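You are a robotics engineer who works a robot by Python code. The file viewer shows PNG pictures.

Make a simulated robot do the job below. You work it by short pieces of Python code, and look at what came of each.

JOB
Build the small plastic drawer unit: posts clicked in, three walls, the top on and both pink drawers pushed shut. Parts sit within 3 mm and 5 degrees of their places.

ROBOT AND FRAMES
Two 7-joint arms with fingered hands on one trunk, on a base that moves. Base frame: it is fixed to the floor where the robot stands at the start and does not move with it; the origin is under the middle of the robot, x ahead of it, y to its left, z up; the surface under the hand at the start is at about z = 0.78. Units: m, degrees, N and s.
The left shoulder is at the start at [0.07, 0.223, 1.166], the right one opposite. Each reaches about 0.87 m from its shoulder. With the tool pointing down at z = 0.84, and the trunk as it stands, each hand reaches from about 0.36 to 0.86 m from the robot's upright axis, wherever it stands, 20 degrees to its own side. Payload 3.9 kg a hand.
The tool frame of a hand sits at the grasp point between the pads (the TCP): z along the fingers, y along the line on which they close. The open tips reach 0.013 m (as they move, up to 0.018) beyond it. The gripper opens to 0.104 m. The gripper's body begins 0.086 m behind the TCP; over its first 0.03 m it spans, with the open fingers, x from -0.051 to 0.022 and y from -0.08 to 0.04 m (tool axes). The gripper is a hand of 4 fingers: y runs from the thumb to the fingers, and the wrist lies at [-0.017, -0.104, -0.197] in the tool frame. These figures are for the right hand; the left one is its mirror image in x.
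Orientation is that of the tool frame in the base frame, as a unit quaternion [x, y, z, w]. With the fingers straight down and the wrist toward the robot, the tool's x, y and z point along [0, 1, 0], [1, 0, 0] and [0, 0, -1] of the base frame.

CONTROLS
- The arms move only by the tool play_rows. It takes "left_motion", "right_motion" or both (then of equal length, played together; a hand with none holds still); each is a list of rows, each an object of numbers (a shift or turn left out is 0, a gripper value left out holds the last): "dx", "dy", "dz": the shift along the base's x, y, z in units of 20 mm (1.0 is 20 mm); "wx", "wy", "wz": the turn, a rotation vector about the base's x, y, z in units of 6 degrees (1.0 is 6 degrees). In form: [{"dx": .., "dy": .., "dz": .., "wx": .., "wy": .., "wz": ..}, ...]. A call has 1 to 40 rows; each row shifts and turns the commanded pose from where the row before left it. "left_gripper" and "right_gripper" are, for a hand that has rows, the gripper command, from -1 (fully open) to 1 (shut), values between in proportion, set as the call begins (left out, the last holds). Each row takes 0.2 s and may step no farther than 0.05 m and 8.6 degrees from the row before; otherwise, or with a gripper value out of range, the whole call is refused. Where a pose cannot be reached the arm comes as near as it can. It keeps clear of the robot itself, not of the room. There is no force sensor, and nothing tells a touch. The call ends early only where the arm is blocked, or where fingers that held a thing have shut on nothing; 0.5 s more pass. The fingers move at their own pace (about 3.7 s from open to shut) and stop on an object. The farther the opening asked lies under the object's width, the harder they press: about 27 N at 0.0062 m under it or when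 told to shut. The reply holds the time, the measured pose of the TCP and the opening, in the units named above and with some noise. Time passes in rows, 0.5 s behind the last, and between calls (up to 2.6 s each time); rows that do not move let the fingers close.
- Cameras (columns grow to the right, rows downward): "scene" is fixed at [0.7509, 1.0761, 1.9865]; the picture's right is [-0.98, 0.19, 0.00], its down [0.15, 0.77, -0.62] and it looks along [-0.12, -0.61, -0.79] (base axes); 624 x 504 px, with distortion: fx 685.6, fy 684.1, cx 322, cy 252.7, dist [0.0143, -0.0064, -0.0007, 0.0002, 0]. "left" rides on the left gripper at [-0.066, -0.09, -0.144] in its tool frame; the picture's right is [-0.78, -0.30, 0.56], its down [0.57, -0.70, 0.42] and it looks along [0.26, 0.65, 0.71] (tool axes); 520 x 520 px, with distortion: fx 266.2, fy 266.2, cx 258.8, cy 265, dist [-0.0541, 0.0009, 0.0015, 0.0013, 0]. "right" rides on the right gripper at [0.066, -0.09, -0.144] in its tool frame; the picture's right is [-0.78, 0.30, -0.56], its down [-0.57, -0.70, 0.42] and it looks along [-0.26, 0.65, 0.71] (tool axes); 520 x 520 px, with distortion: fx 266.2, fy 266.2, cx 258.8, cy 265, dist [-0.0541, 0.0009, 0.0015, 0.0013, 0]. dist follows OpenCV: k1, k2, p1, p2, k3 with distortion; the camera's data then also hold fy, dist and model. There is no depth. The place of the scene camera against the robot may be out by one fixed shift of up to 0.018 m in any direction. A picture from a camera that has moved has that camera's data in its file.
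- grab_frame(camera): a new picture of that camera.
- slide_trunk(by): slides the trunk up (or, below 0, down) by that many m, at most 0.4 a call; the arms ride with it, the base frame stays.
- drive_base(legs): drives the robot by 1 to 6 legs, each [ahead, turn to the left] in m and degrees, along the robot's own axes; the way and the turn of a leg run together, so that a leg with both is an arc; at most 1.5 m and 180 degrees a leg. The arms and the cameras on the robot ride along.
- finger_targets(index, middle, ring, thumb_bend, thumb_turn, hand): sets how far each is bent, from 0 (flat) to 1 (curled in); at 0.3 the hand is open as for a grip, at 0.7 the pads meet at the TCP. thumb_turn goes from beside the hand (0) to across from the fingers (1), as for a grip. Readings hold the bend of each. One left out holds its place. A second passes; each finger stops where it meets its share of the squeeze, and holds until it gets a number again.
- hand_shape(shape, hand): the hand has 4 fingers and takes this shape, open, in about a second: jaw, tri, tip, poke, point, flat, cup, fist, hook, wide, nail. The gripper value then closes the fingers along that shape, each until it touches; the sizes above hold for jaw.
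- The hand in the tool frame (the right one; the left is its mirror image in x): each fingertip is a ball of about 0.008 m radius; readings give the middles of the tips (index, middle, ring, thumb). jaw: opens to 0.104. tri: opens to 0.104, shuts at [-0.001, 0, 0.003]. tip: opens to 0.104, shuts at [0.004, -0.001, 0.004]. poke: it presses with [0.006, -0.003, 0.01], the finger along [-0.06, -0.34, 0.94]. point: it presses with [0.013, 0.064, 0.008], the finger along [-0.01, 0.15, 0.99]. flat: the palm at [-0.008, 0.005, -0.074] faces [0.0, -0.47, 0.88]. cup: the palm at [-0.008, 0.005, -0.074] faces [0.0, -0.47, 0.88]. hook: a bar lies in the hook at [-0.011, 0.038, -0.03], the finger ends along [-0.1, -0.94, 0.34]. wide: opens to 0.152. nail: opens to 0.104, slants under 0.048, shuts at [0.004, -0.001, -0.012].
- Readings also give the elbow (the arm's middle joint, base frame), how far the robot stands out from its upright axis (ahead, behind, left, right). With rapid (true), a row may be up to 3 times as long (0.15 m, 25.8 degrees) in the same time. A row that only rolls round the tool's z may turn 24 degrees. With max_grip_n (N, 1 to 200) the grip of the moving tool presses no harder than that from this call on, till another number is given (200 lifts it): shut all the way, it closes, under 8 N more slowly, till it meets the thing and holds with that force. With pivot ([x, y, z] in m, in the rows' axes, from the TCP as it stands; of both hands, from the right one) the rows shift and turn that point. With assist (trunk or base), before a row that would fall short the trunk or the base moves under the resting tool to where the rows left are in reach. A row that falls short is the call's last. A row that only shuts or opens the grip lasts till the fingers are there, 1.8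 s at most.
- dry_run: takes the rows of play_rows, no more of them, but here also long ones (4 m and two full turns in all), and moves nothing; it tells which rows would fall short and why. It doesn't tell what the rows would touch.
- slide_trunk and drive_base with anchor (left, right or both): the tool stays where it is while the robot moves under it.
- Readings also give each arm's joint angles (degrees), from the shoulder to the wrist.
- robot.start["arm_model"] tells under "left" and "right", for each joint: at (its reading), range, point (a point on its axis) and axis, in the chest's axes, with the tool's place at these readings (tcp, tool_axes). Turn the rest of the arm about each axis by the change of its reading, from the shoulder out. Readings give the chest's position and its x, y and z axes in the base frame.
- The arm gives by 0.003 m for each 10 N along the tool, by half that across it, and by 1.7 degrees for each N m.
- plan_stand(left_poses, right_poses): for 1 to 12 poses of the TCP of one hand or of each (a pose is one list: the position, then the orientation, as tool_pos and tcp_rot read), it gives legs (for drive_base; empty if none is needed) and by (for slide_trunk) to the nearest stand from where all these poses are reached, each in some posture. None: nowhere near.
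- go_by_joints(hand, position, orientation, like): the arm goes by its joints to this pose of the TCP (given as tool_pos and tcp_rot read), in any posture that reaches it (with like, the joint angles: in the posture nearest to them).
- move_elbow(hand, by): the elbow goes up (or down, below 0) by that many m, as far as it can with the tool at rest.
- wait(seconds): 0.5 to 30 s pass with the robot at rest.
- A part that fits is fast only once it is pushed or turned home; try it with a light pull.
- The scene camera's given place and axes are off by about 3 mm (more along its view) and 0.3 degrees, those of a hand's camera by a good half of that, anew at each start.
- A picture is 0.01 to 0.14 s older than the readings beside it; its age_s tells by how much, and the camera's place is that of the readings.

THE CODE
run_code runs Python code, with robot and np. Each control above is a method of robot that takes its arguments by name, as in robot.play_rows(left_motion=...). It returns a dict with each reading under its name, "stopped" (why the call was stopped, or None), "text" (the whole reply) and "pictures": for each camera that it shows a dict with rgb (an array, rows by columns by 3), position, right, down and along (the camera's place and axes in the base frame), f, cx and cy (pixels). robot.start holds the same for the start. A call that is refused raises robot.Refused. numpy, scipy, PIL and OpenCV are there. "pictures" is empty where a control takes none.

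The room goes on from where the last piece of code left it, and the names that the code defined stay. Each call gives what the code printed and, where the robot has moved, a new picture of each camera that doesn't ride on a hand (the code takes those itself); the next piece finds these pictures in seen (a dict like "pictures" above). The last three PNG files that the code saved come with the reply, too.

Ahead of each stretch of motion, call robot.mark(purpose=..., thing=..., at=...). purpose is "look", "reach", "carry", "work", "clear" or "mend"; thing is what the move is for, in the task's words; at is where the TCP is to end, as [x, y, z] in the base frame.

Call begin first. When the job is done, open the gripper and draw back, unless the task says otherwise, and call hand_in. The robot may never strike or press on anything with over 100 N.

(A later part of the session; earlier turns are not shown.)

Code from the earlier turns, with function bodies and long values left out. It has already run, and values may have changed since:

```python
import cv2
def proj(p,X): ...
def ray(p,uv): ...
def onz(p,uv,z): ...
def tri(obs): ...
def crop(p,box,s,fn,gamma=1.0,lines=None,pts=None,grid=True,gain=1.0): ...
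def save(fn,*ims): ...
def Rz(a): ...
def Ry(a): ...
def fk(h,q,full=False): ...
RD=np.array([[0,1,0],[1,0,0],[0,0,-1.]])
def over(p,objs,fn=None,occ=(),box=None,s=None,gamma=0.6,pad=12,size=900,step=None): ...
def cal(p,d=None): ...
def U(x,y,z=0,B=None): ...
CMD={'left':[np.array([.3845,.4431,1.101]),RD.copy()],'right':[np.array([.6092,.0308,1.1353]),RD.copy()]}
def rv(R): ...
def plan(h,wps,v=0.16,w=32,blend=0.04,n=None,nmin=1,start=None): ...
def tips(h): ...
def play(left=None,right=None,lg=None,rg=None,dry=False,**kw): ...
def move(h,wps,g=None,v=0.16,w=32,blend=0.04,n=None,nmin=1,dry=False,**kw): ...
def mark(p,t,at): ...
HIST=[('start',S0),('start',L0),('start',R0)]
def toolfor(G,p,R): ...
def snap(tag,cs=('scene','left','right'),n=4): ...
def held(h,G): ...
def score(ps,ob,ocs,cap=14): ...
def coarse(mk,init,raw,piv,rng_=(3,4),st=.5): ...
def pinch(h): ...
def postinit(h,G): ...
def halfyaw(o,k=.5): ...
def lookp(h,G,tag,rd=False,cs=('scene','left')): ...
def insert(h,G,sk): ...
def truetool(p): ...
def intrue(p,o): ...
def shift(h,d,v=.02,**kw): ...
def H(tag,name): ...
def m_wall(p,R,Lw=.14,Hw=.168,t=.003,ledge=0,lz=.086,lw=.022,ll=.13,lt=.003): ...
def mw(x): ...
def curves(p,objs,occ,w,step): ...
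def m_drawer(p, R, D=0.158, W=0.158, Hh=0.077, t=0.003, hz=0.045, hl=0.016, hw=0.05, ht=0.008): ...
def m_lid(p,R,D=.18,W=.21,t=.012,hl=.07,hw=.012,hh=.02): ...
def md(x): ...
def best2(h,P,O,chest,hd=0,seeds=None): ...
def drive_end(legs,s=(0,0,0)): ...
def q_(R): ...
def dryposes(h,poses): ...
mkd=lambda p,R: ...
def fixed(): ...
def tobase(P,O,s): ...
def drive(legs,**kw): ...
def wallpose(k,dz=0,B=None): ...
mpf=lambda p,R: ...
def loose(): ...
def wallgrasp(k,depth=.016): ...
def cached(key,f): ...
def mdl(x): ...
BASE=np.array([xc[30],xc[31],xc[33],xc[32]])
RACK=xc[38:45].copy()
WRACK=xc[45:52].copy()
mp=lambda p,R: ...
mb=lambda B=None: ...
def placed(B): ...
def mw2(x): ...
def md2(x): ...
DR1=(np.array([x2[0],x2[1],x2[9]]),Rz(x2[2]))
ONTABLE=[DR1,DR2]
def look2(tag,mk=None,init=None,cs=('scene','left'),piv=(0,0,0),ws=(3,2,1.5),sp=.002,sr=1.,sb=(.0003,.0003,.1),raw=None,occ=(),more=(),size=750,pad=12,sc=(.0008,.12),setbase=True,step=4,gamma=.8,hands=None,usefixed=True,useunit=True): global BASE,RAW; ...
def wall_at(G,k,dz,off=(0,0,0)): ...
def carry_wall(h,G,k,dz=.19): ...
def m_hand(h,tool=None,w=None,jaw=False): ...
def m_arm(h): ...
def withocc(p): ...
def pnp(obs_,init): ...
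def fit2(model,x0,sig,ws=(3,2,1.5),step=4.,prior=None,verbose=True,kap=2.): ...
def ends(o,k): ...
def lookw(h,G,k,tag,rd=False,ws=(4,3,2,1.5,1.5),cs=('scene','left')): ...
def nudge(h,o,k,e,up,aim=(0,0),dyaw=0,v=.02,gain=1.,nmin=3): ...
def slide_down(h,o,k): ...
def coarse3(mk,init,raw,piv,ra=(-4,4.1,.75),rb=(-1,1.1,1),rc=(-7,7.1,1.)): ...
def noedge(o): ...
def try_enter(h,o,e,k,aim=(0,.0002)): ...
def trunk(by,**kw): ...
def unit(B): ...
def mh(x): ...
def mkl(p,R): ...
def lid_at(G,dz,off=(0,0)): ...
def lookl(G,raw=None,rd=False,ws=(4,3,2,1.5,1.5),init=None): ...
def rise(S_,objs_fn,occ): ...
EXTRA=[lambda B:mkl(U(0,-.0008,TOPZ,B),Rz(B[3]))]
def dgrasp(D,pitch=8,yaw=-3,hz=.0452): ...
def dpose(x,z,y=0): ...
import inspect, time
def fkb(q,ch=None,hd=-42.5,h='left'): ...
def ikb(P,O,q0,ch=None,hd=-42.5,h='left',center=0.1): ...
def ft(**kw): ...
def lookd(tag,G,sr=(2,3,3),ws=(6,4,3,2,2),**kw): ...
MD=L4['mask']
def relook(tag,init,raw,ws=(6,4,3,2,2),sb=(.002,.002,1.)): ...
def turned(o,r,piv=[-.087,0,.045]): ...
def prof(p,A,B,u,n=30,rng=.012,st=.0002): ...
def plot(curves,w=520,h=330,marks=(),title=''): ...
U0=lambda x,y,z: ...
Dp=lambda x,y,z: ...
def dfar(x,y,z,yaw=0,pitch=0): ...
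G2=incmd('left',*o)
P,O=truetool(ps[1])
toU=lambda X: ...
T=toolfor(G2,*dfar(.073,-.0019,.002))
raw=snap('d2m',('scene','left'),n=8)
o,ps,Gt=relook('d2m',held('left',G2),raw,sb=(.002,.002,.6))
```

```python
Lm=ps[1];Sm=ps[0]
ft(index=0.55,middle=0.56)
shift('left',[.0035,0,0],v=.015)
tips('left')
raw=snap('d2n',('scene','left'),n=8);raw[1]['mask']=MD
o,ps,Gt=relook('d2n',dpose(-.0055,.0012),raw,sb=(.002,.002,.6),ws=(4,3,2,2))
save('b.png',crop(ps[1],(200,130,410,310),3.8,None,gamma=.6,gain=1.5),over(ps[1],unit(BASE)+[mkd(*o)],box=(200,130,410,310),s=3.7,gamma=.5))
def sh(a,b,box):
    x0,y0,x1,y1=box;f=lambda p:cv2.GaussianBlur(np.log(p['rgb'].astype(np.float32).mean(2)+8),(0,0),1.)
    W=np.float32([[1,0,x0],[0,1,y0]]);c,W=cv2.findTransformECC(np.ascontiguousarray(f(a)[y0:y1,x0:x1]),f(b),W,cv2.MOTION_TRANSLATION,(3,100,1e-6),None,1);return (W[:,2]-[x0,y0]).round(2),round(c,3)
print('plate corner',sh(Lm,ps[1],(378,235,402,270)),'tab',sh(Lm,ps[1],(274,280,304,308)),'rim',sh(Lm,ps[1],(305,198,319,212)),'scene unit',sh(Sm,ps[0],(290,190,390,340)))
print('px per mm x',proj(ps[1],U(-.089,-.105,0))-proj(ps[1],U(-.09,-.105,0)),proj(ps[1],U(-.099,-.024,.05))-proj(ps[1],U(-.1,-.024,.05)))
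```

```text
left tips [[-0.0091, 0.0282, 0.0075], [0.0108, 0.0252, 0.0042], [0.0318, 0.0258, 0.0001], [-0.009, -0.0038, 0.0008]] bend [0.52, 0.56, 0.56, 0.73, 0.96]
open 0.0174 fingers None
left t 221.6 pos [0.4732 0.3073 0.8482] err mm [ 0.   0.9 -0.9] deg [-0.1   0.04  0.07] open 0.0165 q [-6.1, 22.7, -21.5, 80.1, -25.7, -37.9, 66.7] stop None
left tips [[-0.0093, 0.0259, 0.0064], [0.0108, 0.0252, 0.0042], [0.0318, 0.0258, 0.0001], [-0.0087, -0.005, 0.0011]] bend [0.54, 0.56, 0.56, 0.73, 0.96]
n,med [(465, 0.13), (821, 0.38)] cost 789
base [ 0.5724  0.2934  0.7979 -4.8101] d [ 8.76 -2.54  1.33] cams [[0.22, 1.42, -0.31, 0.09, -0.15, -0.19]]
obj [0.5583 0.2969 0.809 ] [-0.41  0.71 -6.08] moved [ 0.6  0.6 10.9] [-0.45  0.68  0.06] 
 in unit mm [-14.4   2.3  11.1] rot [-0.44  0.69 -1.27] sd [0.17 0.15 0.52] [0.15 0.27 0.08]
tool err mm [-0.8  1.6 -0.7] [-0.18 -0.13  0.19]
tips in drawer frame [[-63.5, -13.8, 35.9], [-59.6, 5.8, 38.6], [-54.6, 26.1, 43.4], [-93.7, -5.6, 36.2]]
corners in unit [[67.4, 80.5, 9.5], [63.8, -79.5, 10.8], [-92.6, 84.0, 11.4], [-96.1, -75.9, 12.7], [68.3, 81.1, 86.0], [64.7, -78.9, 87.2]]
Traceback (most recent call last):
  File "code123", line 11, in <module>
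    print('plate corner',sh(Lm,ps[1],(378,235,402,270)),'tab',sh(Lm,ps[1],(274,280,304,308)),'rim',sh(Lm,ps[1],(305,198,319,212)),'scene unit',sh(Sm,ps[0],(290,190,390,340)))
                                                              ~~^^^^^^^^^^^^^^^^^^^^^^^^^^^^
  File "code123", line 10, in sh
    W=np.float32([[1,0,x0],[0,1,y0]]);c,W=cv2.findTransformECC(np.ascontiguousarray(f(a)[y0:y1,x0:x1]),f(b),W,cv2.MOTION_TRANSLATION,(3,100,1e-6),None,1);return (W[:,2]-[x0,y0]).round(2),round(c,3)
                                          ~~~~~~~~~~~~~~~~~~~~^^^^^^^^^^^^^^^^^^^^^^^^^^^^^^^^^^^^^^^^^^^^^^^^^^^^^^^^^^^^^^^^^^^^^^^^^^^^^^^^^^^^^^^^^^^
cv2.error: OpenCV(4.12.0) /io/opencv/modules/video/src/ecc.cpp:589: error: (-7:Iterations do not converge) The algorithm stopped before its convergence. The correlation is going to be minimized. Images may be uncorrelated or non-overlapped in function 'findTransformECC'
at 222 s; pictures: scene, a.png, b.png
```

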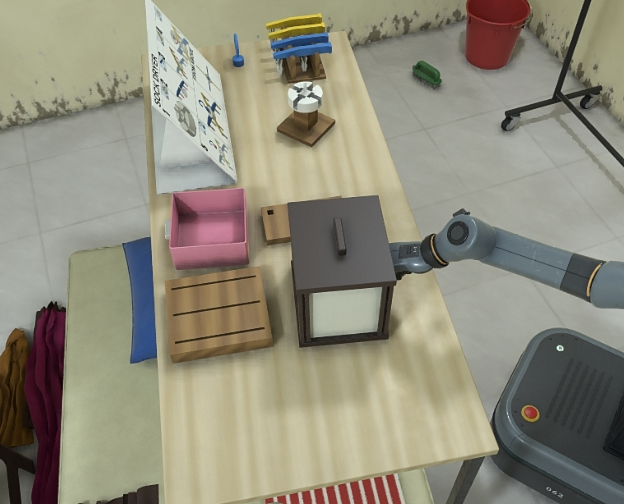

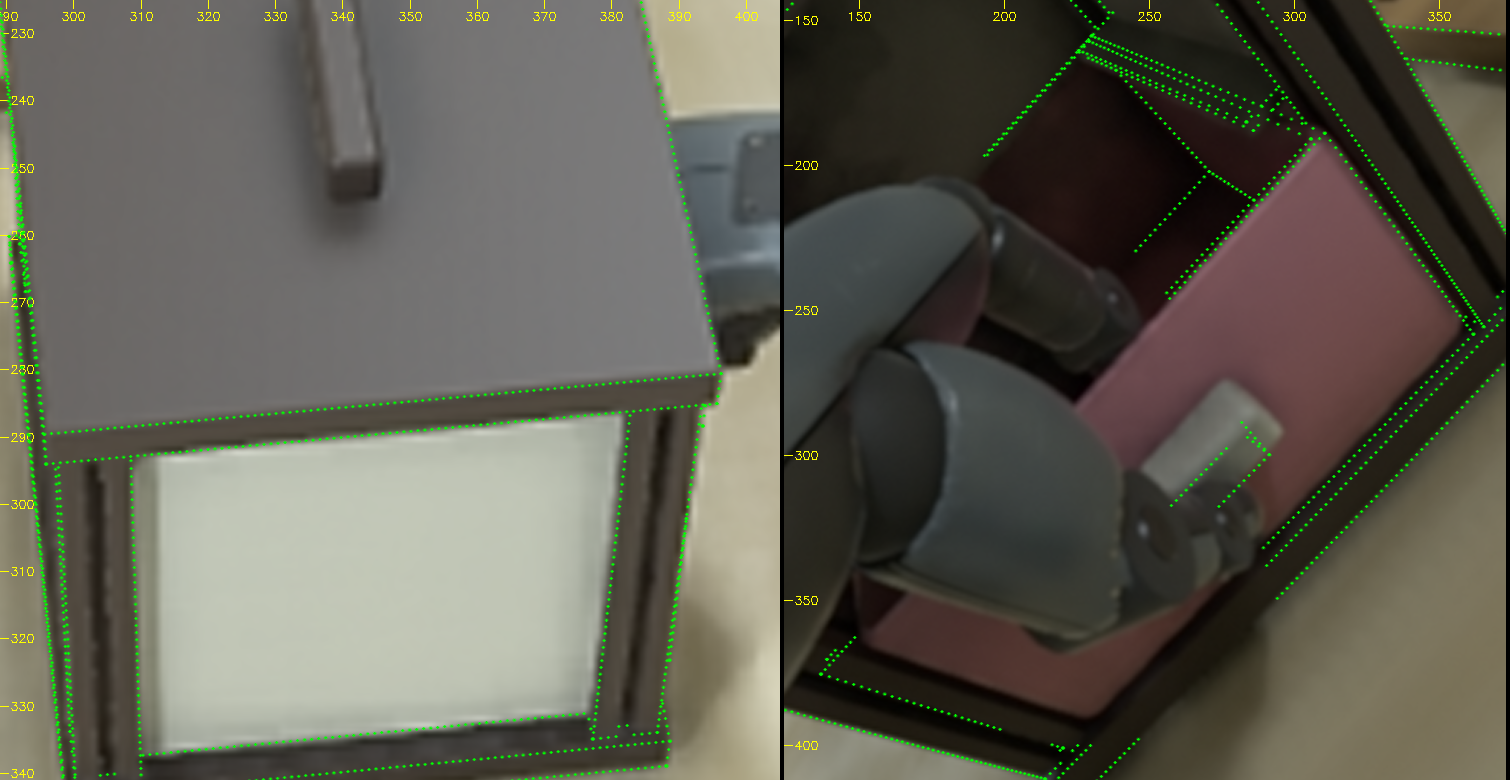

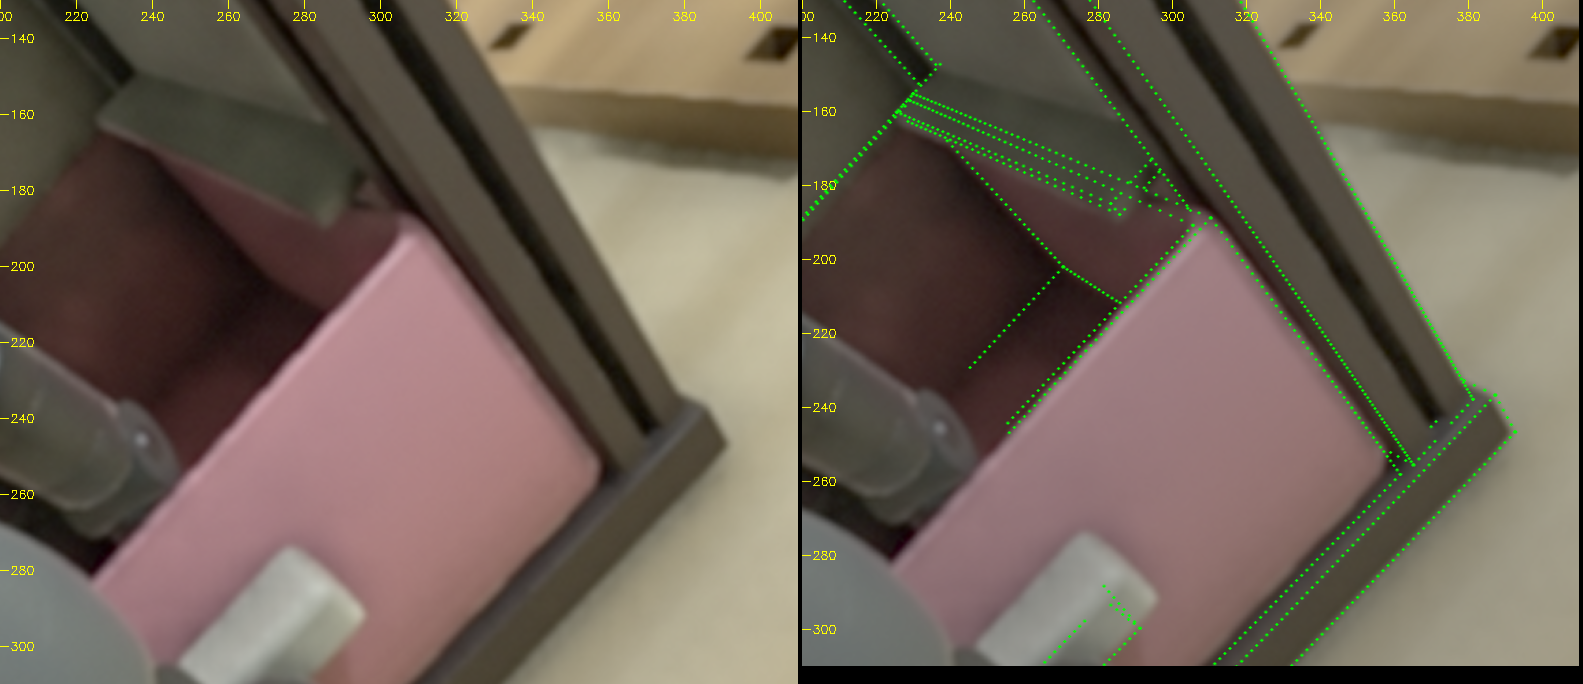

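```python
o,ps,Gt=relook('d2n',dpose(-.0045,.0012),raw,sb=(.001,.001,.3),ws=(3,2,2))
Ln=ps[1]
mark('clear','pink drawer',U(-.15,0,.11))
ft(index=0.50,middle=0.52,ring=0.54,thumb_bend=0.54)
raw=snap('d2o',('scene','left'),n=8);raw[1]['mask']=MD
o,ps,Gt=relook('d2o',dpose(-.0045,.0012),raw,sb=(.001,.001,.3),ws=(3,2,2))
save('b.png',crop(ps[1],(200,130,410,310),3.8,None,gamma=.6,gain=1.5),over(ps[1],unit(BASE)+[mkd(*o)],box=(200,130,410,310),s=3.7,gamma=.5))
crop(ps[1],(0,0,520,520),2,'c.png',gamma=.6)
```

```text
n,med [(461, 0.13), (807, 0.37)] cost 783
base [ 0.5725  0.2934  0.7979 -4.8038] d [0.02 0.   0.01] cams [[0.2, 1.41, -0.31, 0.08, -0.15, -0.19]]
obj [0.5669 0.2937 0.802 ] [-1.02 -0.02 -5.34] moved [-1.1  1.4  2.8] [-1.02 -0.07 -0.53] 
 in unit mm [-5.6 -0.2  4.1] rot [-1.02 -0.07 -0.53] sd [0.28 0.17 0.26] [0.12 0.11 0.07]
tool err mm [-0.8  1.6 -0.7] [-0.18 -0.12  0.19]
tips in drawer frame [[-72.0, -11.1, 43.6], [-67.8, 8.5, 46.5], [-62.5, 28.6, 51.4], [-102.1, -2.5, 44.4]]
corners in unit [[75.2, 79.0, 2.8], [73.7, -81.0, 5.6], [-84.8, 80.5, 2.6], [-86.3, -79.5, 5.4], [75.1, 80.4, 79.3], [73.6, -79.6, 82.1]]
left tips [[-0.0107, 0.035, 0.005], [0.0108, 0.0316, 0.0044], [0.0311, 0.029, 0.0001], [-0.0047, -0.0305, 0.0031]] bend [0.49, 0.52, 0.54, 0.53, 0.97]
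open 0.0501 fingers None
n,med [(461, 0.13), (827, 0.37)] cost 733
base [ 0.5724  0.2934  0.7979 -4.8112] d [-0.03  0.01 -0.01] cams [[-0.28, 0.42, 0.85, 0.07, -0.17, -0.19]]
obj [0.5677 0.2952 0.8014] [-0.43 -1.09 -5.17] moved [-1.3  2.2  0.6] [-0.39 -1.11 -0.37] 
 in unit mm [-4.9  1.3  3.5] rot [-0.39 -1.11 -0.36] sd [0.29 0.17 0.29] [0.11 0.1  0.07]
tool err mm [1.6 1.9 0.1] [-0.17 -0.15  0.19]
tips in drawer frame [[-61.3, -15.2, 49.1], [-59.1, 6.5, 49.7], [-56.9, 26.8, 54.1], [-122.7, 7.7, 42.4]]
corners in unit [[75.6, 80.8, 4.5], [74.6, -79.2, 5.6], [-84.4, 81.8, 1.4], [-85.4, -78.2, 2.4], [74.1, 81.4, 81.0], [73.1, -78.6, 82.0]]
at 223 s; pictures: scene, a.png, b.png, c.png
```

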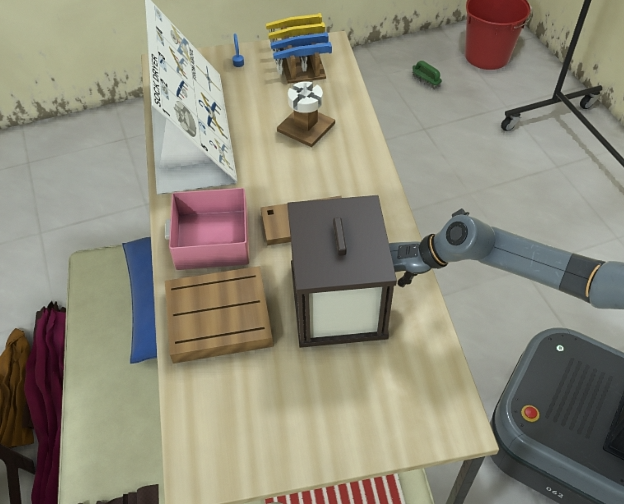

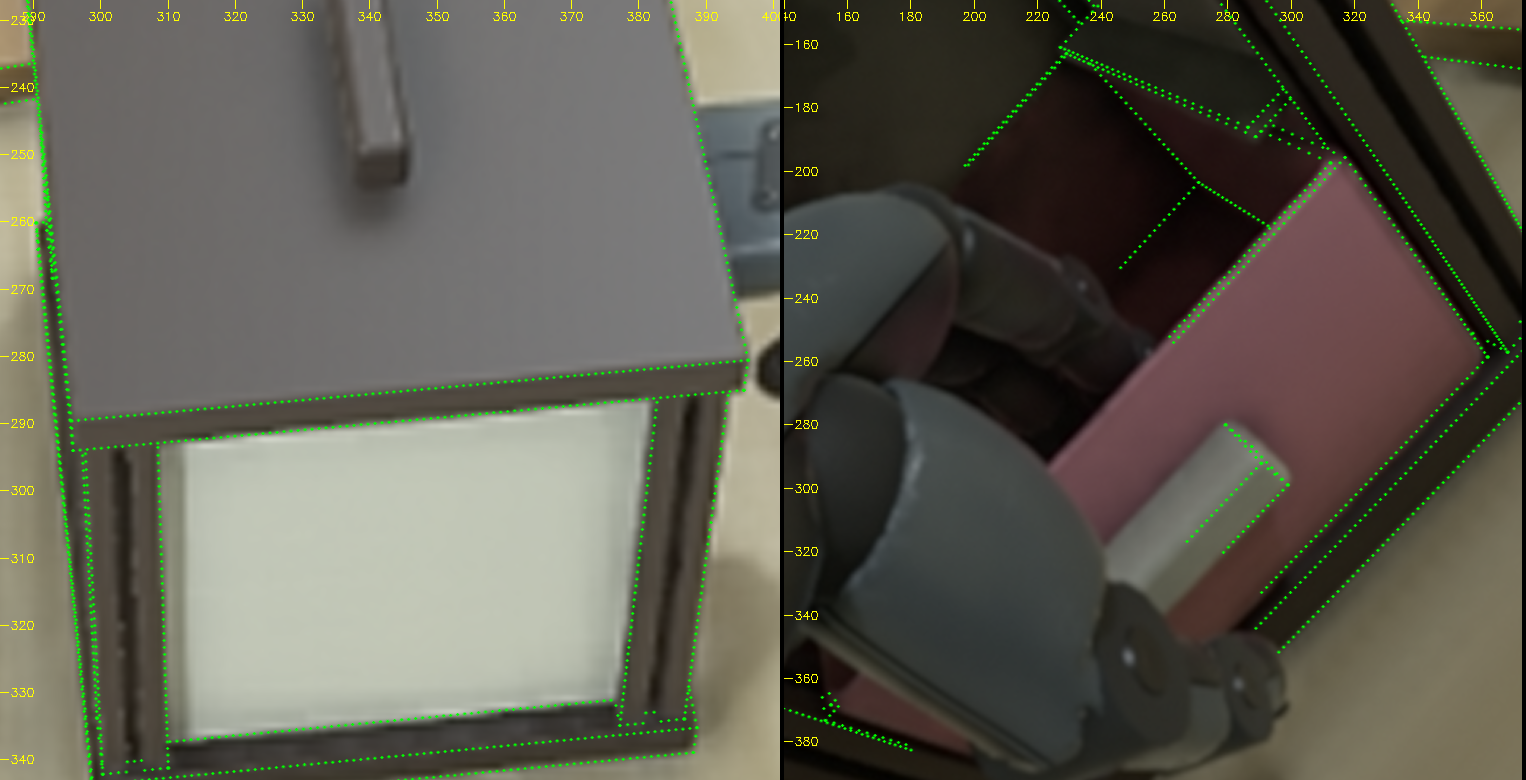

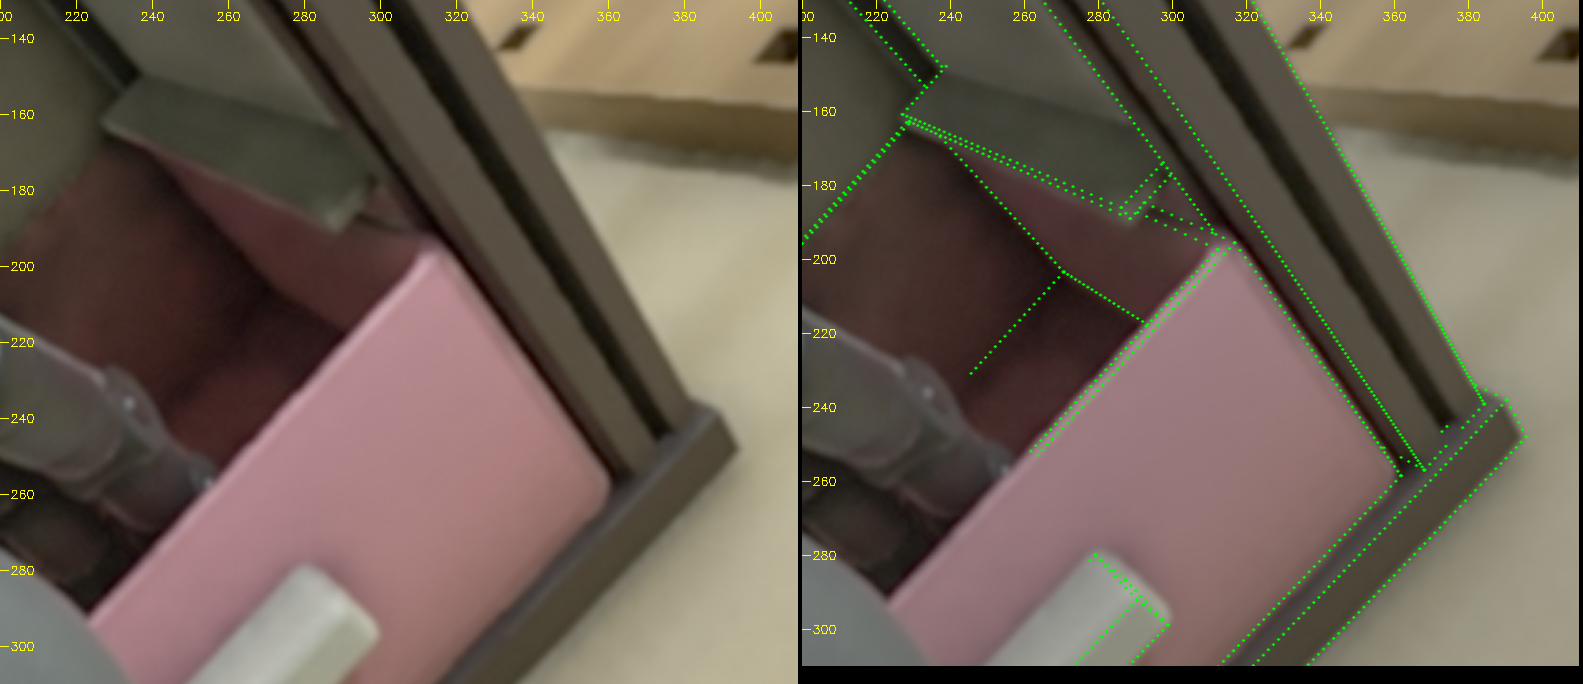

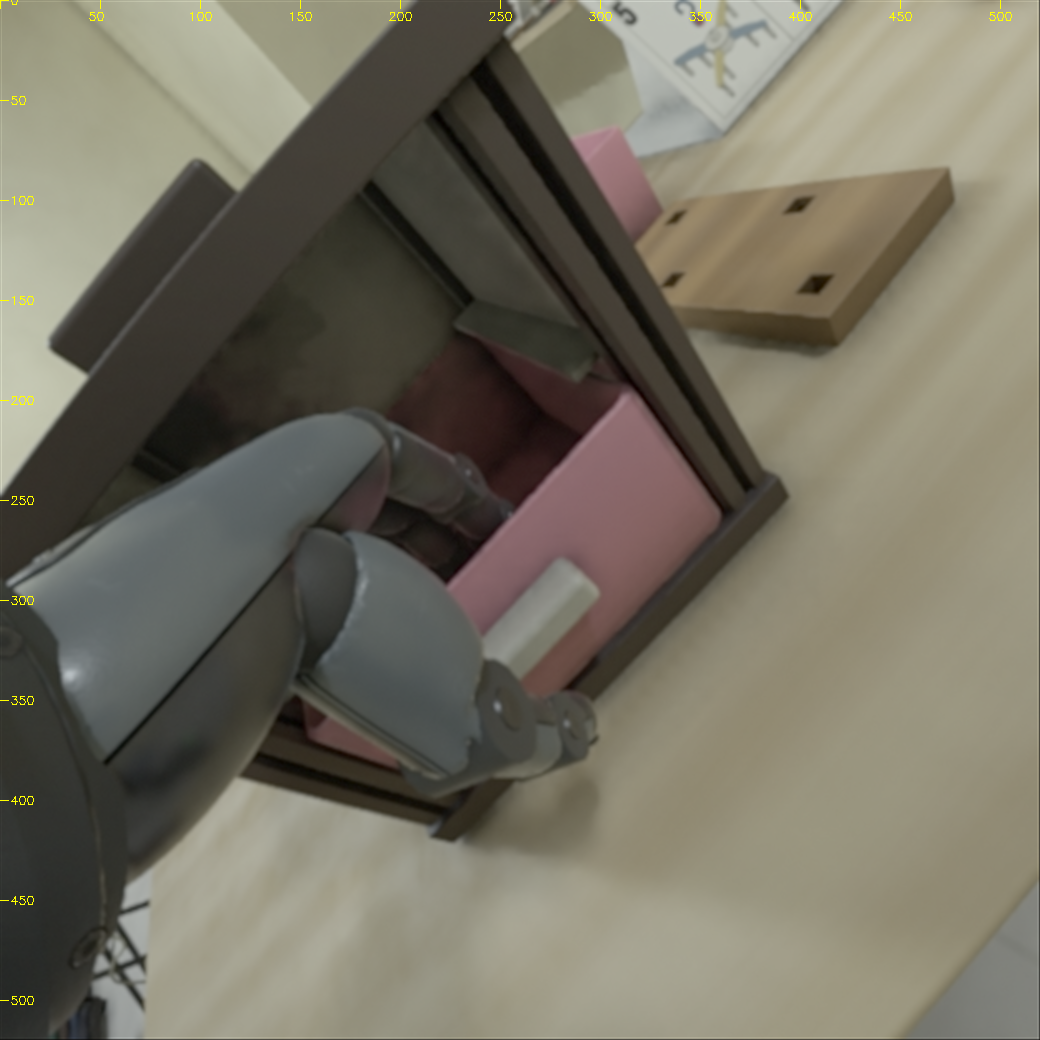

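```python
LOWD=[-.005,.0005,.0012]
EXTRA.append(lambda B:mkd(B[:3]+Rz(B[3])@LOWD,Rz(B[3])))
SPH=[]
for x,dy in ((-.012,.002),(.011,0),(.033,-.002)): SPH+=[(x,.031,-.078,.013),(x,.04+dy,-.06,.011),(x,.047+dy,-.040,.011),(x,.042+dy,-.015,.009),(x,.032+dy,.004,.008),(x,0,-.095,.02),(x,-.03,-.11,.022),(x,-.06,-.135,.03)]
SPH+=[(-.005,-.0305,.003,.008),(-.005,-.04,-.02,.011),(-.005,-.045,-.05,.014),(-.005,-.035,-.075,.022),(-.066,-.09,-.144,.025),(.017,-.104,-.197,.055)];SPH=np.array(SPH)
BOX=dict(top=[[-.09,-.105,.171],[.09,.105,.187]],hand=[[-.008,-.04,.187],[.008,.04,.209]],wall=[[-.085,-.08,0],[-.0827,.08,.078]],tab=[[-.1006,-.024,.041],[-.085,.024,.052]],pl=[[-.087,.082,0],[.087,.102,.171]],pr=[[-.087,-.102,0],[.087,-.082,.171]],ll=[[-.065,.07,.084],[.065,.09,.087]],lr=[[-.065,-.09,.084],[.065,-.07,.087]],table=[[-.22,-1,-.05],[.4,.4,-.017]])
def clear(P,O,S=None,B=None):
    S=SPH if S is None else S;X=toU(P+S[:,:3]@O.T);out={}
    for k,(a,b) in (B or BOX).items(): out[k]=round(1000*(np.linalg.norm(X-np.clip(X,a,b),axis=1)-S[:,3]).min())
    return out
F=np.array([.011,.032,.004]);O0=CMD['left'][1];print(toU(CMD['left'][0]+O0@F),rv(Rz(-BASE[3])@O0@RD.T))
def fp(x,y,z,dp,dy=0):
    O=Rz(BASE[3]+dy)@Ry(-dp)@Rz(-BASE[3])@O0;return U(x,y,z)-O@F,O
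out=[fp(-.063,.005,.075,14),fp(-.068,.003,.100,27),fp(-.125,0,.106,27)]
pl=plan('left',out,v=.07,w=22,blend=.012)
for P,O in pl: print((toU(P+O@F)*1000).round(),clear(P,O))
play(left=pl,dry=True)
raw=snap('d1',('scene','right'));o,ps=look2('d1',mkd,DR1,raw=raw[:1],piv=[0,0,0],sp=[.005,.005,.0002],sr=[.02,.02,2],size=600)
DR1=(o[0],Rz(rv(o[1])[2]));ONTABLE[:]=[DR1]
def sgrasp(D,pitch=8,yaw=-6,depth=.022,along=0):
    # pinch of the wall at local -y, thumb outside
    O=D[1]@Rz(90+yaw)@Ry(-pitch)@RD;mid=D[0]+D[1]@[along,-.0789,.0765-depth];return mid-O@[0.0005,0,.003],O
s1=sgrasp(DR1);print(s1[0],rv(s1[1]@RD.T))
for cz in (1.15,1.2,1.25,1.29):
    ch=np.array([.052,.244,cz]);print(cz)
    L=[('s1',s1)]
    for a in (90,120,150):
        D=(np.array([.825,.06,DR1[0][2]]),Rz(a)@DR1[1]);L+=[('s%d'%a,sgrasp(D)),('g%d'%a,dgrasp(D))]
    for k,(P,O) in L:
        m,q=best2('left',P,O,ch,-42.5);sh_=ch+Rz(-42.5)@fk('left',q,True)[2][1];W=P+O@[.017,-.104,-.197]
        print('  ',k,P.round(3),round(m,1),q.round(),'ws',round(np.linalg.norm(W-sh_),3),W.round(2),min(v for k_,v in clear(P,O).items() if k_!='table'))
```

```text
[-0.066   0.0065  0.0522] [  0.0562  -8.7306 -15.6588]
[-66.   6.  54.] {'top': 9, 'hand': 71, 'wall': 5, 'tab': 7, 'pl': 28, 'pr': 52, 'll': 36, 'lr': 41, 'table': 53}
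[-65.   6.  59.] {'top': 10, 'hand': 72, 'wall': 6, 'tab': 9, 'pl': 30, 'pr': 51, 'll': 36, 'lr': 42, 'table': 55}
[-64.   6.  65.] {'top': 12, 'hand': 73, 'wall': 6, 'tab': 13, 'pl': 33, 'pr': 51, 'll': 36, 'lr': 42, 'table': 57}
[-64.   5.  72.] {'top': 8, 'hand': 74, 'wall': 7, 'tab': 16, 'pl': 37, 'pr': 50, 'll': 36, 'lr': 41, 'table': 59}
[-64.   5.  79.] {'top': 3, 'hand': 72, 'wall': 7, 'tab': 14, 'pl': 41, 'pr': 50, 'll': 36, 'lr': 42, 'table': 62}
[-65.   4.  87.] {'top': 1, 'hand': 71, 'wall': 7, 'tab': 14, 'pl': 43, 'pr': 49, 'll': 36, 'lr': 44, 'table': 66}
[-68.   3.  94.] {'top': 6, 'hand': 71, 'wall': 10, 'tab': 15, 'pl': 46, 'pr': 49, 'll': 38, 'lr': 43, 'table': 69}
[-74.   3. 100.] {'top': 6, 'hand': 76, 'wall': 12, 'tab': 21, 'pl': 49, 'pr': 48, 'll': 40, 'lr': 45, 'table': 72}
[-87.   2. 102.] {'top': 13, 'hand': 86, 'wall': 14, 'tab': 33, 'pl': 50, 'pr': 50, 'll': 44, 'lr': 49, 'table': 74}
[-99.   1. 103.] {'top': 18, 'hand': 98, 'wall': 21, 'tab': 41, 'pl': 52, 'pr': 52, 'll': 51, 'lr': 55, 'table': 76}
[-112.    1.  105.] {'top': 27, 'hand': 109, 'wall': 29, 'tab': 45, 'pl': 55, 'pr': 57, 'll': 60, 'lr': 64, 'table': 77}
[-122.    0.  106.] {'top': 35, 'hand': 118, 'wall': 37, 'tab': 49, 'pl': 60, 'pr': 62, 'll': 67, 'lr': 71, 'table': 78}
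[-125.    0.  106.] {'top': 38, 'hand': 121, 'wall': 39, 'tab': 51, 'pl': 61, 'pr': 64, 'll': 69, 'lr': 73, 'table': 78}
13 every row is in reach
left fingertips at the last pose, as now bent (base frame): [[0.445, 0.284, 0.902], [0.449, 0.305, 0.904], [0.452, 0.326, 0.909], [0.397, 0.311, 0.868]]
n,med [(664, 0.13)] cost 403
base [ 0.5725  0.2936  0.7979 -4.7782] d [0.06 0.16 0.03] cams []
obj [0.8146 0.075  0.7806] [ -0.     0.01 174.59] moved [-0.2  0.2  0.1] [0.01 0.   0.07] 
 in unit mm [ 259.5 -197.7  -17.3] rot [ -0.     0.01 179.36] sd [0.19 0.26 0.2 ] [0.02 0.02 0.14]
[0.8216 0.1541 0.8381] [  -7.0787   -5.7924 -101.2304]
1.15
   s1 [0.822 0.154 0.838] 37.6 [ 41.  58. -21.  51. 104. -77. -74.] ws 0.621 [0.86 0.28 1.02] 92
   s90 [0.746 0.067 0.838] 40.4 [ 28.  60. -42. 104.  18. -73.  81.] ws 0.456 [0.62 0.11 1.02] 27
   g90 [0.833 0.146 0.83 ] 39.5 [ 44.  56. -22.  47. 102. -76. -74.] ws 0.627 [0.87 0.27 1.01] 98
   s120 [0.753 0.027 0.838] 29.4 [ 68.  57. -87.  90.  42. -86. 120.] ws 0.517 [0.62 0.   1.02] 119
   g120 [0.789 0.138 0.83 ] 52.1 [ 19.  73. -26.  92.  87. -39. -18.] ws 0.525 [0.76 0.27 1.01] 7
   s150 [ 0.779 -0.005  0.838] 24.1 [  81.   32. -103.   52.   71.  -91.  131.] ws 0.619 [ 0.68 -0.09  1.02] 179
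   g150 [0.755 0.109 0.83 ] 37.6 [ 15.  71. -33. 106.  33. -45.  52.] ws 0.455 [0.66 0.2  1.01] -28
1.2
   s1 [0.822 0.154 0.838] 38.9 [ 43.  52. -22.  41. 102. -76. -82.] ws 0.633 [0.86 0.28 1.02] 92
   s90 [0.746 0.067 0.838] 46.3 [ 24.  55. -43.  98.  12. -68.  81.] ws 0.474 [0.62 0.11 1.02] 27
   g90 [0.833 0.146 0.83 ] 30.4 [ 48.  49. -23.  32. 100. -75. -83.] ws 0.64 [0.87 0.27 1.01] 98
   s120 [0.753 0.027 0.838] 32.2 [ 62.  52. -86.  84.  37. -83. 121.] ws 0.534 [0.62 0.   1.02] 119
   g120 [0.789 0.138 0.83 ] 57.0 [ 19.  69. -30.  87.  87. -36. -22.] ws 0.541 [0.76 0.27 1.01] 7
   s150 [ 0.779 -0.005  0.838] 27.6 [  75.   25. -101.   40.   67.  -87.  129.] ws 0.633 [ 0.68 -0.09  1.02] 179
   g150 [0.755 0.109 0.83 ] 43.4 [ 13.  65. -35. 101.  27. -41.  52.] ws 0.473 [0.66 0.2  1.01] -28
1.25
   s1 [0.822 0.154 0.838] -6.7 [ 53.  42. -16.  14.  92. -78. -97.] ws 0.649 [0.86 0.28 1.02] 92
   s90 [0.746 0.067 0.838] 51.9 [ 22.  49. -44.  90.   6. -63.  82.] ws 0.496 [0.62 0.11 1.02] 27
   g90 [0.833 0.146 0.83 ] -15.3 [ 42.  45. -13.  35.  92. -73. -85.] ws 0.657 [0.87 0.27 1.01] 98
   s120 [0.753 0.027 0.838] 29.9 [ 37.  33. -48.  70.   6. -85. 102.] ws 0.556 [0.62 0.   1.02] 119
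   g120 [0.789 0.138 0.83 ] 63.7 [ 20.  64. -34.  80.  88. -33. -28.] ws 0.56 [0.76 0.27 1.01] 7
   s150 [ 0.779 -0.005  0.838] -7.0 [  74.   17. -118.   29.   83.  -79.  129.] ws 0.65 [ 0.68 -0.09  1.02] 179
   g150 [0.755 0.109 0.83 ] 50.7 [ 12.  59. -36.  93.  21. -37.  51.] ws 0.496 [0.66 0.2  1.01] -28
1.29
   s1 [0.822 0.154 0.838] -21.6 [  56.   39.  -14.    5.   90.  -74. -103.] ws 0.665 [0.86 0.28 1.02] 92
   s90 [0.746 0.067 0.838] 56.5 [ 21.  44. -44.  83.   2. -58.  83.] ws 0.516 [0.62 0.11 1.02] 27
   g90 [0.833 0.146 0.83 ] -29.6 [ 38.  42. -12.  36.  91. -70. -86.] ws 0.674 [0.87 0.27 1.01] 98
   s120 [0.753 0.027 0.838] 35.4 [ 36.  29. -49.  63.   3. -80. 104.] ws 0.574 [0.62 0.   1.02] 119
   g120 [0.789 0.138 0.83 ] 70.6 [ 22.  59. -36.  73.  91. -31. -34.] ws 0.578 [0.76 0.27 1.01] 7
   s150 [ 0.779 -0.005  0.838] -20.1 [  65.    4. -123.    5.   89.  -74.  120.] ws 0.666 [ 0.68 -0.09  1.02] 179
   g150 [0.755 0.109 0.83 ] 57.6 [ 12.  53. -37.  86.  17. -33.  51.] ws 0.516 [0.66 0.2  1.01] -28
at 223 s; pictures: scene, a.png
```

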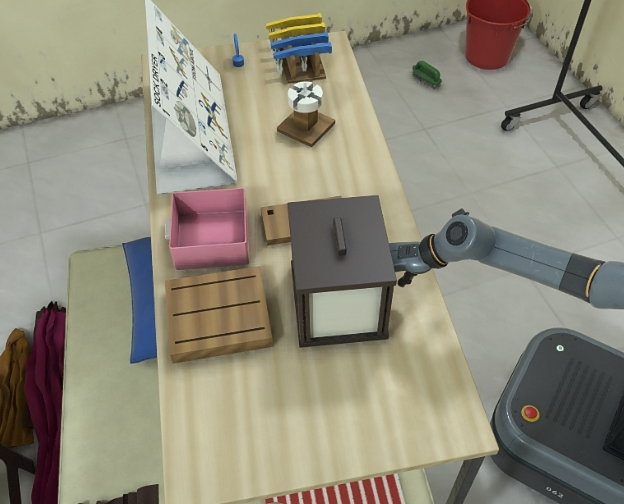

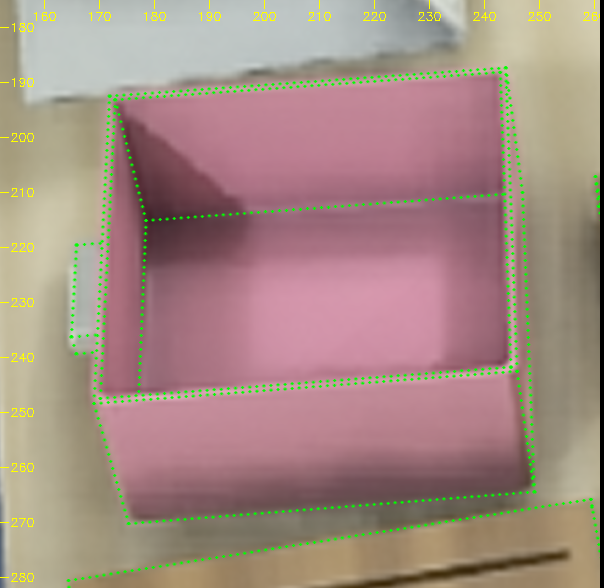

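```python
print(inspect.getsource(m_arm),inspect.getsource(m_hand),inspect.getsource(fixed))
out=[fp(-.061,.005,.067,19,5),fp(-.062,.003,.096,35,9),fp(-.125,0,.108,35,9)]
pl=plan('left',out,v=.07,w=22,blend=.012)
for P,O in pl: print((toU(P+O@F)*1000).round(),{k:v for k,v in clear(P,O).items() if k in('top','wall','tab','table')})
play(left=pl,dry=True)
S=ps[0]
a=crop(S,(140,130,300,320),5,None,gamma=.8)
d2a=cal([p for t,p in HIST if t=='d2a' and p['name']=='scene'][0]);l2a=[p for t,p in HIST if t=='d2a' and p['name']=='left'][0]
b=crop(d2a,(210,260,400,410),4,None,gamma=.8);P,O=l2a['tool']
for s_ in SPH:
    X=P+O@s_[:3];uv=(proj(d2a,X)[0]-[210,260])*4;cv2.circle(b,(int(uv[0]),int(uv[1])),int(s_[3]*685/((X-d2a['position'])@d2a['along'])*4),(0,255,0),1)
save('a.png',a,b)
```

```text
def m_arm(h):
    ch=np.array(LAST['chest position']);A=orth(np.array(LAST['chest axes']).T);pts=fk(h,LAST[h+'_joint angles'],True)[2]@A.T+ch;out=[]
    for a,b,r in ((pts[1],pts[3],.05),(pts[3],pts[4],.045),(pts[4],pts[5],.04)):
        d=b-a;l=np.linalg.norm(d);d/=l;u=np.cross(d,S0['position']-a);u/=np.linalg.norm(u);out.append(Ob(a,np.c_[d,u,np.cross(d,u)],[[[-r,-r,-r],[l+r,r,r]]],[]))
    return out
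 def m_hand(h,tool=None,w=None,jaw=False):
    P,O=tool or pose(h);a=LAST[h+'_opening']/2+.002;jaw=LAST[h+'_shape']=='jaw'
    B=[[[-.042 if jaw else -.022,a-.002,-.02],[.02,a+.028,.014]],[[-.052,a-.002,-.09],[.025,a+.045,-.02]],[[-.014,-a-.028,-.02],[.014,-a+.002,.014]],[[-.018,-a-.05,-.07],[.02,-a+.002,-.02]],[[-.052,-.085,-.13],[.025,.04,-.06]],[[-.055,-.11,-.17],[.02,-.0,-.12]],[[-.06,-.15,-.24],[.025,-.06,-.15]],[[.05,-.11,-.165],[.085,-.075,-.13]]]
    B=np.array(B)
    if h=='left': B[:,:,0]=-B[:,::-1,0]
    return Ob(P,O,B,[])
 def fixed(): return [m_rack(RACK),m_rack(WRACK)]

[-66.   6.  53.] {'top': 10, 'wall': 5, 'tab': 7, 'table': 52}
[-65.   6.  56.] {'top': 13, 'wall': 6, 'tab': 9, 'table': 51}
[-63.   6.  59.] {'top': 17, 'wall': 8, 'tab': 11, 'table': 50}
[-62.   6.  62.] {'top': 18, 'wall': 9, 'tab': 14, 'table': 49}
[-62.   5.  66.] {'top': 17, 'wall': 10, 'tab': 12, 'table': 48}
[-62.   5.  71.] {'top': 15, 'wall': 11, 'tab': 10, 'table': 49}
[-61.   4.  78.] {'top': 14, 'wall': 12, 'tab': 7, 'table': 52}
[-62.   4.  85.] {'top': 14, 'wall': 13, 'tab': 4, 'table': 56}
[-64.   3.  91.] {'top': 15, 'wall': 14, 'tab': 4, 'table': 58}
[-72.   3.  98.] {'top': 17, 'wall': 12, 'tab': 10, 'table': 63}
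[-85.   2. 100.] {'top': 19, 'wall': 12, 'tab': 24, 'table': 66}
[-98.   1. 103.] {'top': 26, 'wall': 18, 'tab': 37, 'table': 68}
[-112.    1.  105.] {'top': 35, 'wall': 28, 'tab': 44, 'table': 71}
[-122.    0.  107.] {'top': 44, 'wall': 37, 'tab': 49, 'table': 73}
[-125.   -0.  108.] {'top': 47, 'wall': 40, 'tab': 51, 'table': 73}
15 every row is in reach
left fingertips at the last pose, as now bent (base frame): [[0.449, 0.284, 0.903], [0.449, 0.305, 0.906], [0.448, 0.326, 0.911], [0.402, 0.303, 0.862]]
at 223 s; pictures: scene, a.png
```

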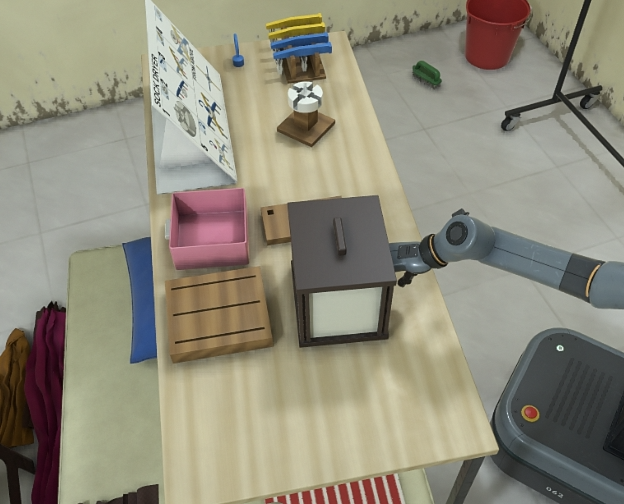

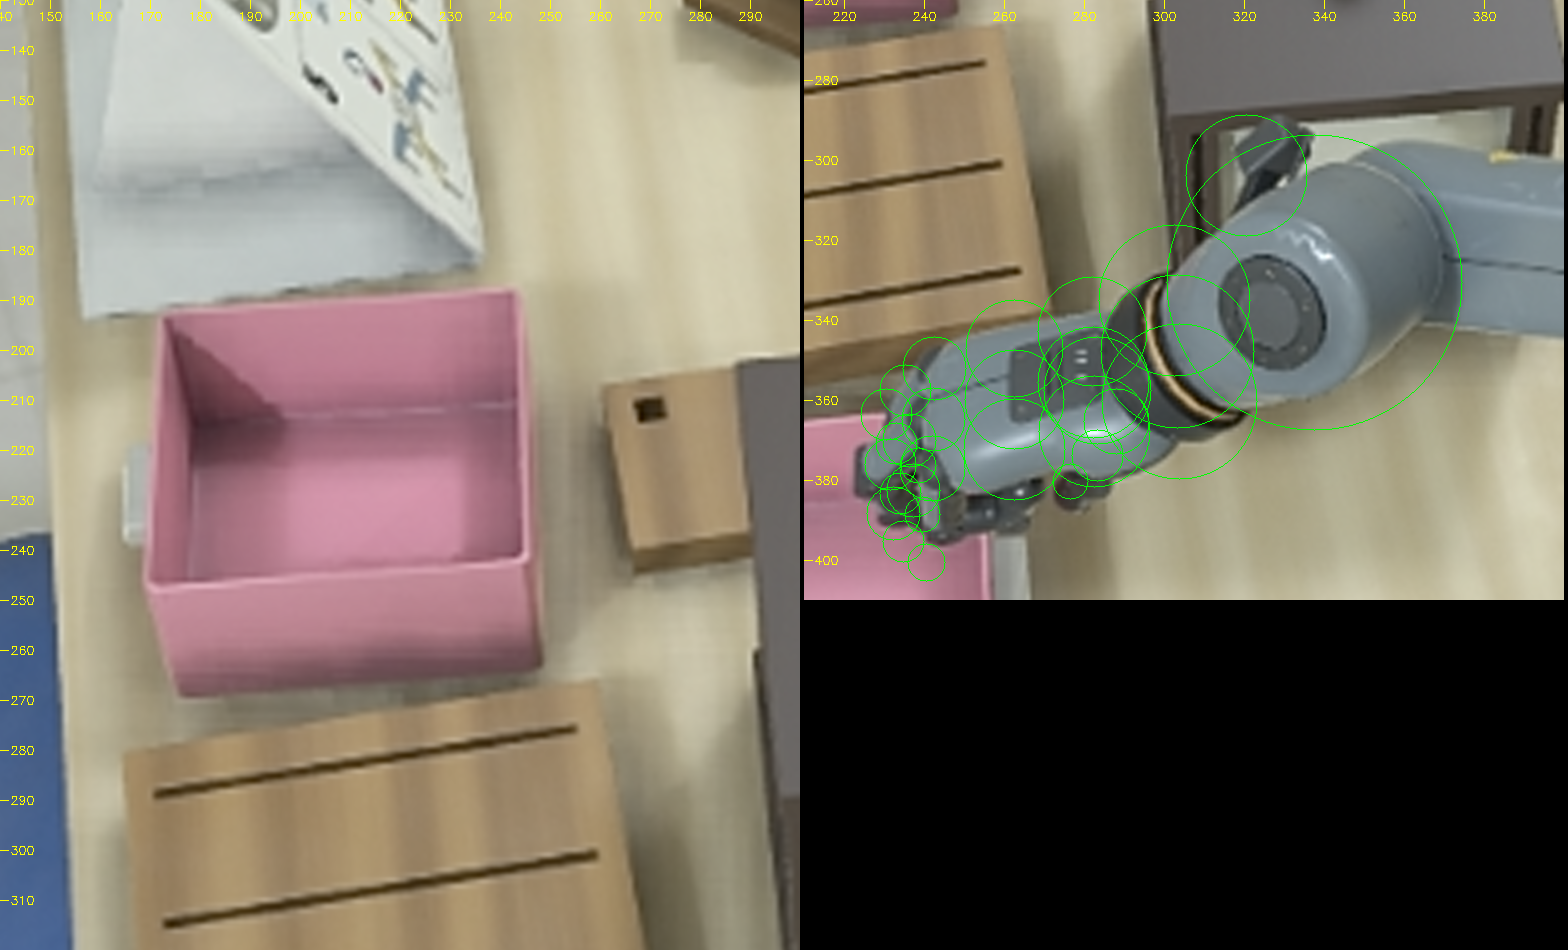

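```python
SPH[-2]=[-.070,-.099,-.154,.02];SPH[-1,3]=.05
print('sign edge',onz(S,(236.5,183),.7805),onz(S,(157,194),.7805),'RACK',RACK,'WRACK',WRACK)
def segd(p,a,b):
    a,b=np.array(a[:2]),np.array(b[:2]);t=np.clip((p[:2]-a)@(b-a)/((b-a)@(b-a)),0,1);return np.linalg.norm(p[:2]-a-t*(b-a))
EDG=dict(sign=(onz(S,(236.5,183),.7805),onz(S,(157,194),.7805)),wr=(onz(S,(259.5,266.5),.815),onz(S,(164.7,280.5),.815)),pr=(onz(S,(260.5,207),.799),onz(S,(266.3,239.5),.799)));print(EDG)
def dturn(a,A=100,c1=(.828,.058)):
    t=min(1,a/35);c=DR1[0][:2]*(1-t)+np.array(c1)*t;return np.r_[c,DR1[0][2]],Rz(a)@DR1[1]
ch=np.array([.052,.244,1.19]);q=[41,55,-21,45,104,-77,-78]
def armclear(q,ch):
    pts=fkb(q,ch)[2];X=toU(np.linspace(pts[3],pts[5],20));return round(1000*min((np.linalg.norm(X-np.clip(X,*BOX[k]),axis=1)-.05).min() for k in('top','hand')))
for a in range(0,101,10):
    D=dturn(a);P,O=sgrasp(D,pitch=-4,depth=.015,along=-.012);q,e,m=ikb(P,O,q,ch)
    C=D[0]+np.array([[.08,.08,0],[.08,-.08,0],[-.08,.08,0],[-.08,-.08,0],[-.096,0,0]])@D[1].T
    print(a,P.round(3),q.round(),round(e,4),round(m),'hand',min(v for k_,v in clear(P,O).items() if k_!='table'),'arm',armclear(q,ch),{k:round(1000*min(segd(c,*E) for c in C)) for k,E in EDG.items()},C[:,0].max().round(3))
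P,O=dgrasp(dturn(100));q,e,m=ikb(P,O,[30,60,-22,60,100,-60,-60],ch);print(P,q.round(),e,m,clear(P,O),armclear(q,ch))
```

```text
sign edge [ 0.7411 -0.0881  0.7805] [ 0.9306 -0.0884  0.7805] RACK [0.6017 0.0661 0.799  0.0949 0.0499 0.0188 0.1693] WRACK [0.8216 0.2864 0.8151 0.0998 0.0898 0.0349 0.0857]
{'sign': (array([ 0.7411, -0.0881,  0.7805]), array([ 0.9306, -0.0884,  0.7805])), 'wr': (array([0.7217, 0.1988, 0.815 ]), array([0.9208, 0.1971, 0.815 ])), 'pr': (array([0.6958, 0.0167, 0.799 ]), array([0.6964, 0.1151, 0.799 ]))}
0 [0.833 0.152 0.845] [ 49.  53. -30.  43.  94. -77. -73.] 0.0 38 hand 104 arm 41 {'sign': 76, 'wr': 36, 'pr': 34} 0.91
10 [0.824 0.15  0.845] [ 40.  58. -28.  59.  92. -69. -56.] 0.0 46 hand 79 arm 35 {'sign': 72, 'wr': 41, 'pr': 46} 0.914
20 [0.814 0.144 0.845] [ 33.  61. -28.  70.  88. -62. -40.] 0.0 53 hand 57 arm 34 {'sign': 56, 'wr': 35, 'pr': 29} 0.92
30 [0.804 0.137 0.845] [ 30.  64. -29.  79.  81. -56. -22.] 0.0 59 hand 38 arm 31 {'sign': 43, 'wr': 31, 'pr': 24} 0.932
40 [0.793 0.129 0.845] [ 27.  65. -31.  86.  72. -52.  -4.] 0.0 58 hand 22 arm 28 {'sign': 35, 'wr': 28, 'pr': 21} 0.939
50 [0.781 0.122 0.845] [ 25.  66. -32.  92.  61. -52.  15.] 0.0 52 hand 24 arm 21 {'sign': 33, 'wr': 27, 'pr': 19} 0.941
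60 [0.77  0.113 0.845] [ 24.  65. -34.  95.  50. -54.  33.] 0.0 49 hand 38 arm 12 {'sign': 35, 'wr': 28, 'pr': 21} 0.94
70 [0.762 0.102 0.845] [ 24.  63. -35.  97.  42. -59.  48.] 0.0 47 hand 28 arm 6 {'sign': 40, 'wr': 34, 'pr': 26} 0.935
80 [0.755 0.09  0.845] [ 27.  60. -38.  97.  36. -66.  60.] 0.0 47 hand 31 arm 1 {'sign': 48, 'wr': 42, 'pr': 37} 0.926
90 [0.751 0.077 0.845] [ 30.  58. -41.  96.  32. -72.  72.] 0.0 43 hand 46 arm -1 {'sign': 59, 'wr': 44, 'pr': 55} 0.915
100 [0.749 0.063 0.845] [ 35.  55. -46.  93.  31. -78.  83.] 0.0 37 hand 66 arm 1 {'sign': 60, 'wr': 44, 'pr': 48} 0.914
[0.8206 0.1437 0.8304] [ 31.  56. -18.  60.  98. -63. -62.] 1.3597399555105182e-16 51.507191931736045 {'top': 67, 'hand': 150, 'wall': 256, 'tab': 268, 'pl': 114, 'pr': 91, 'll': 145, 'lr': 130, 'table': 34} 6
at 223 s; pictures: none, as the robot has not moved
```

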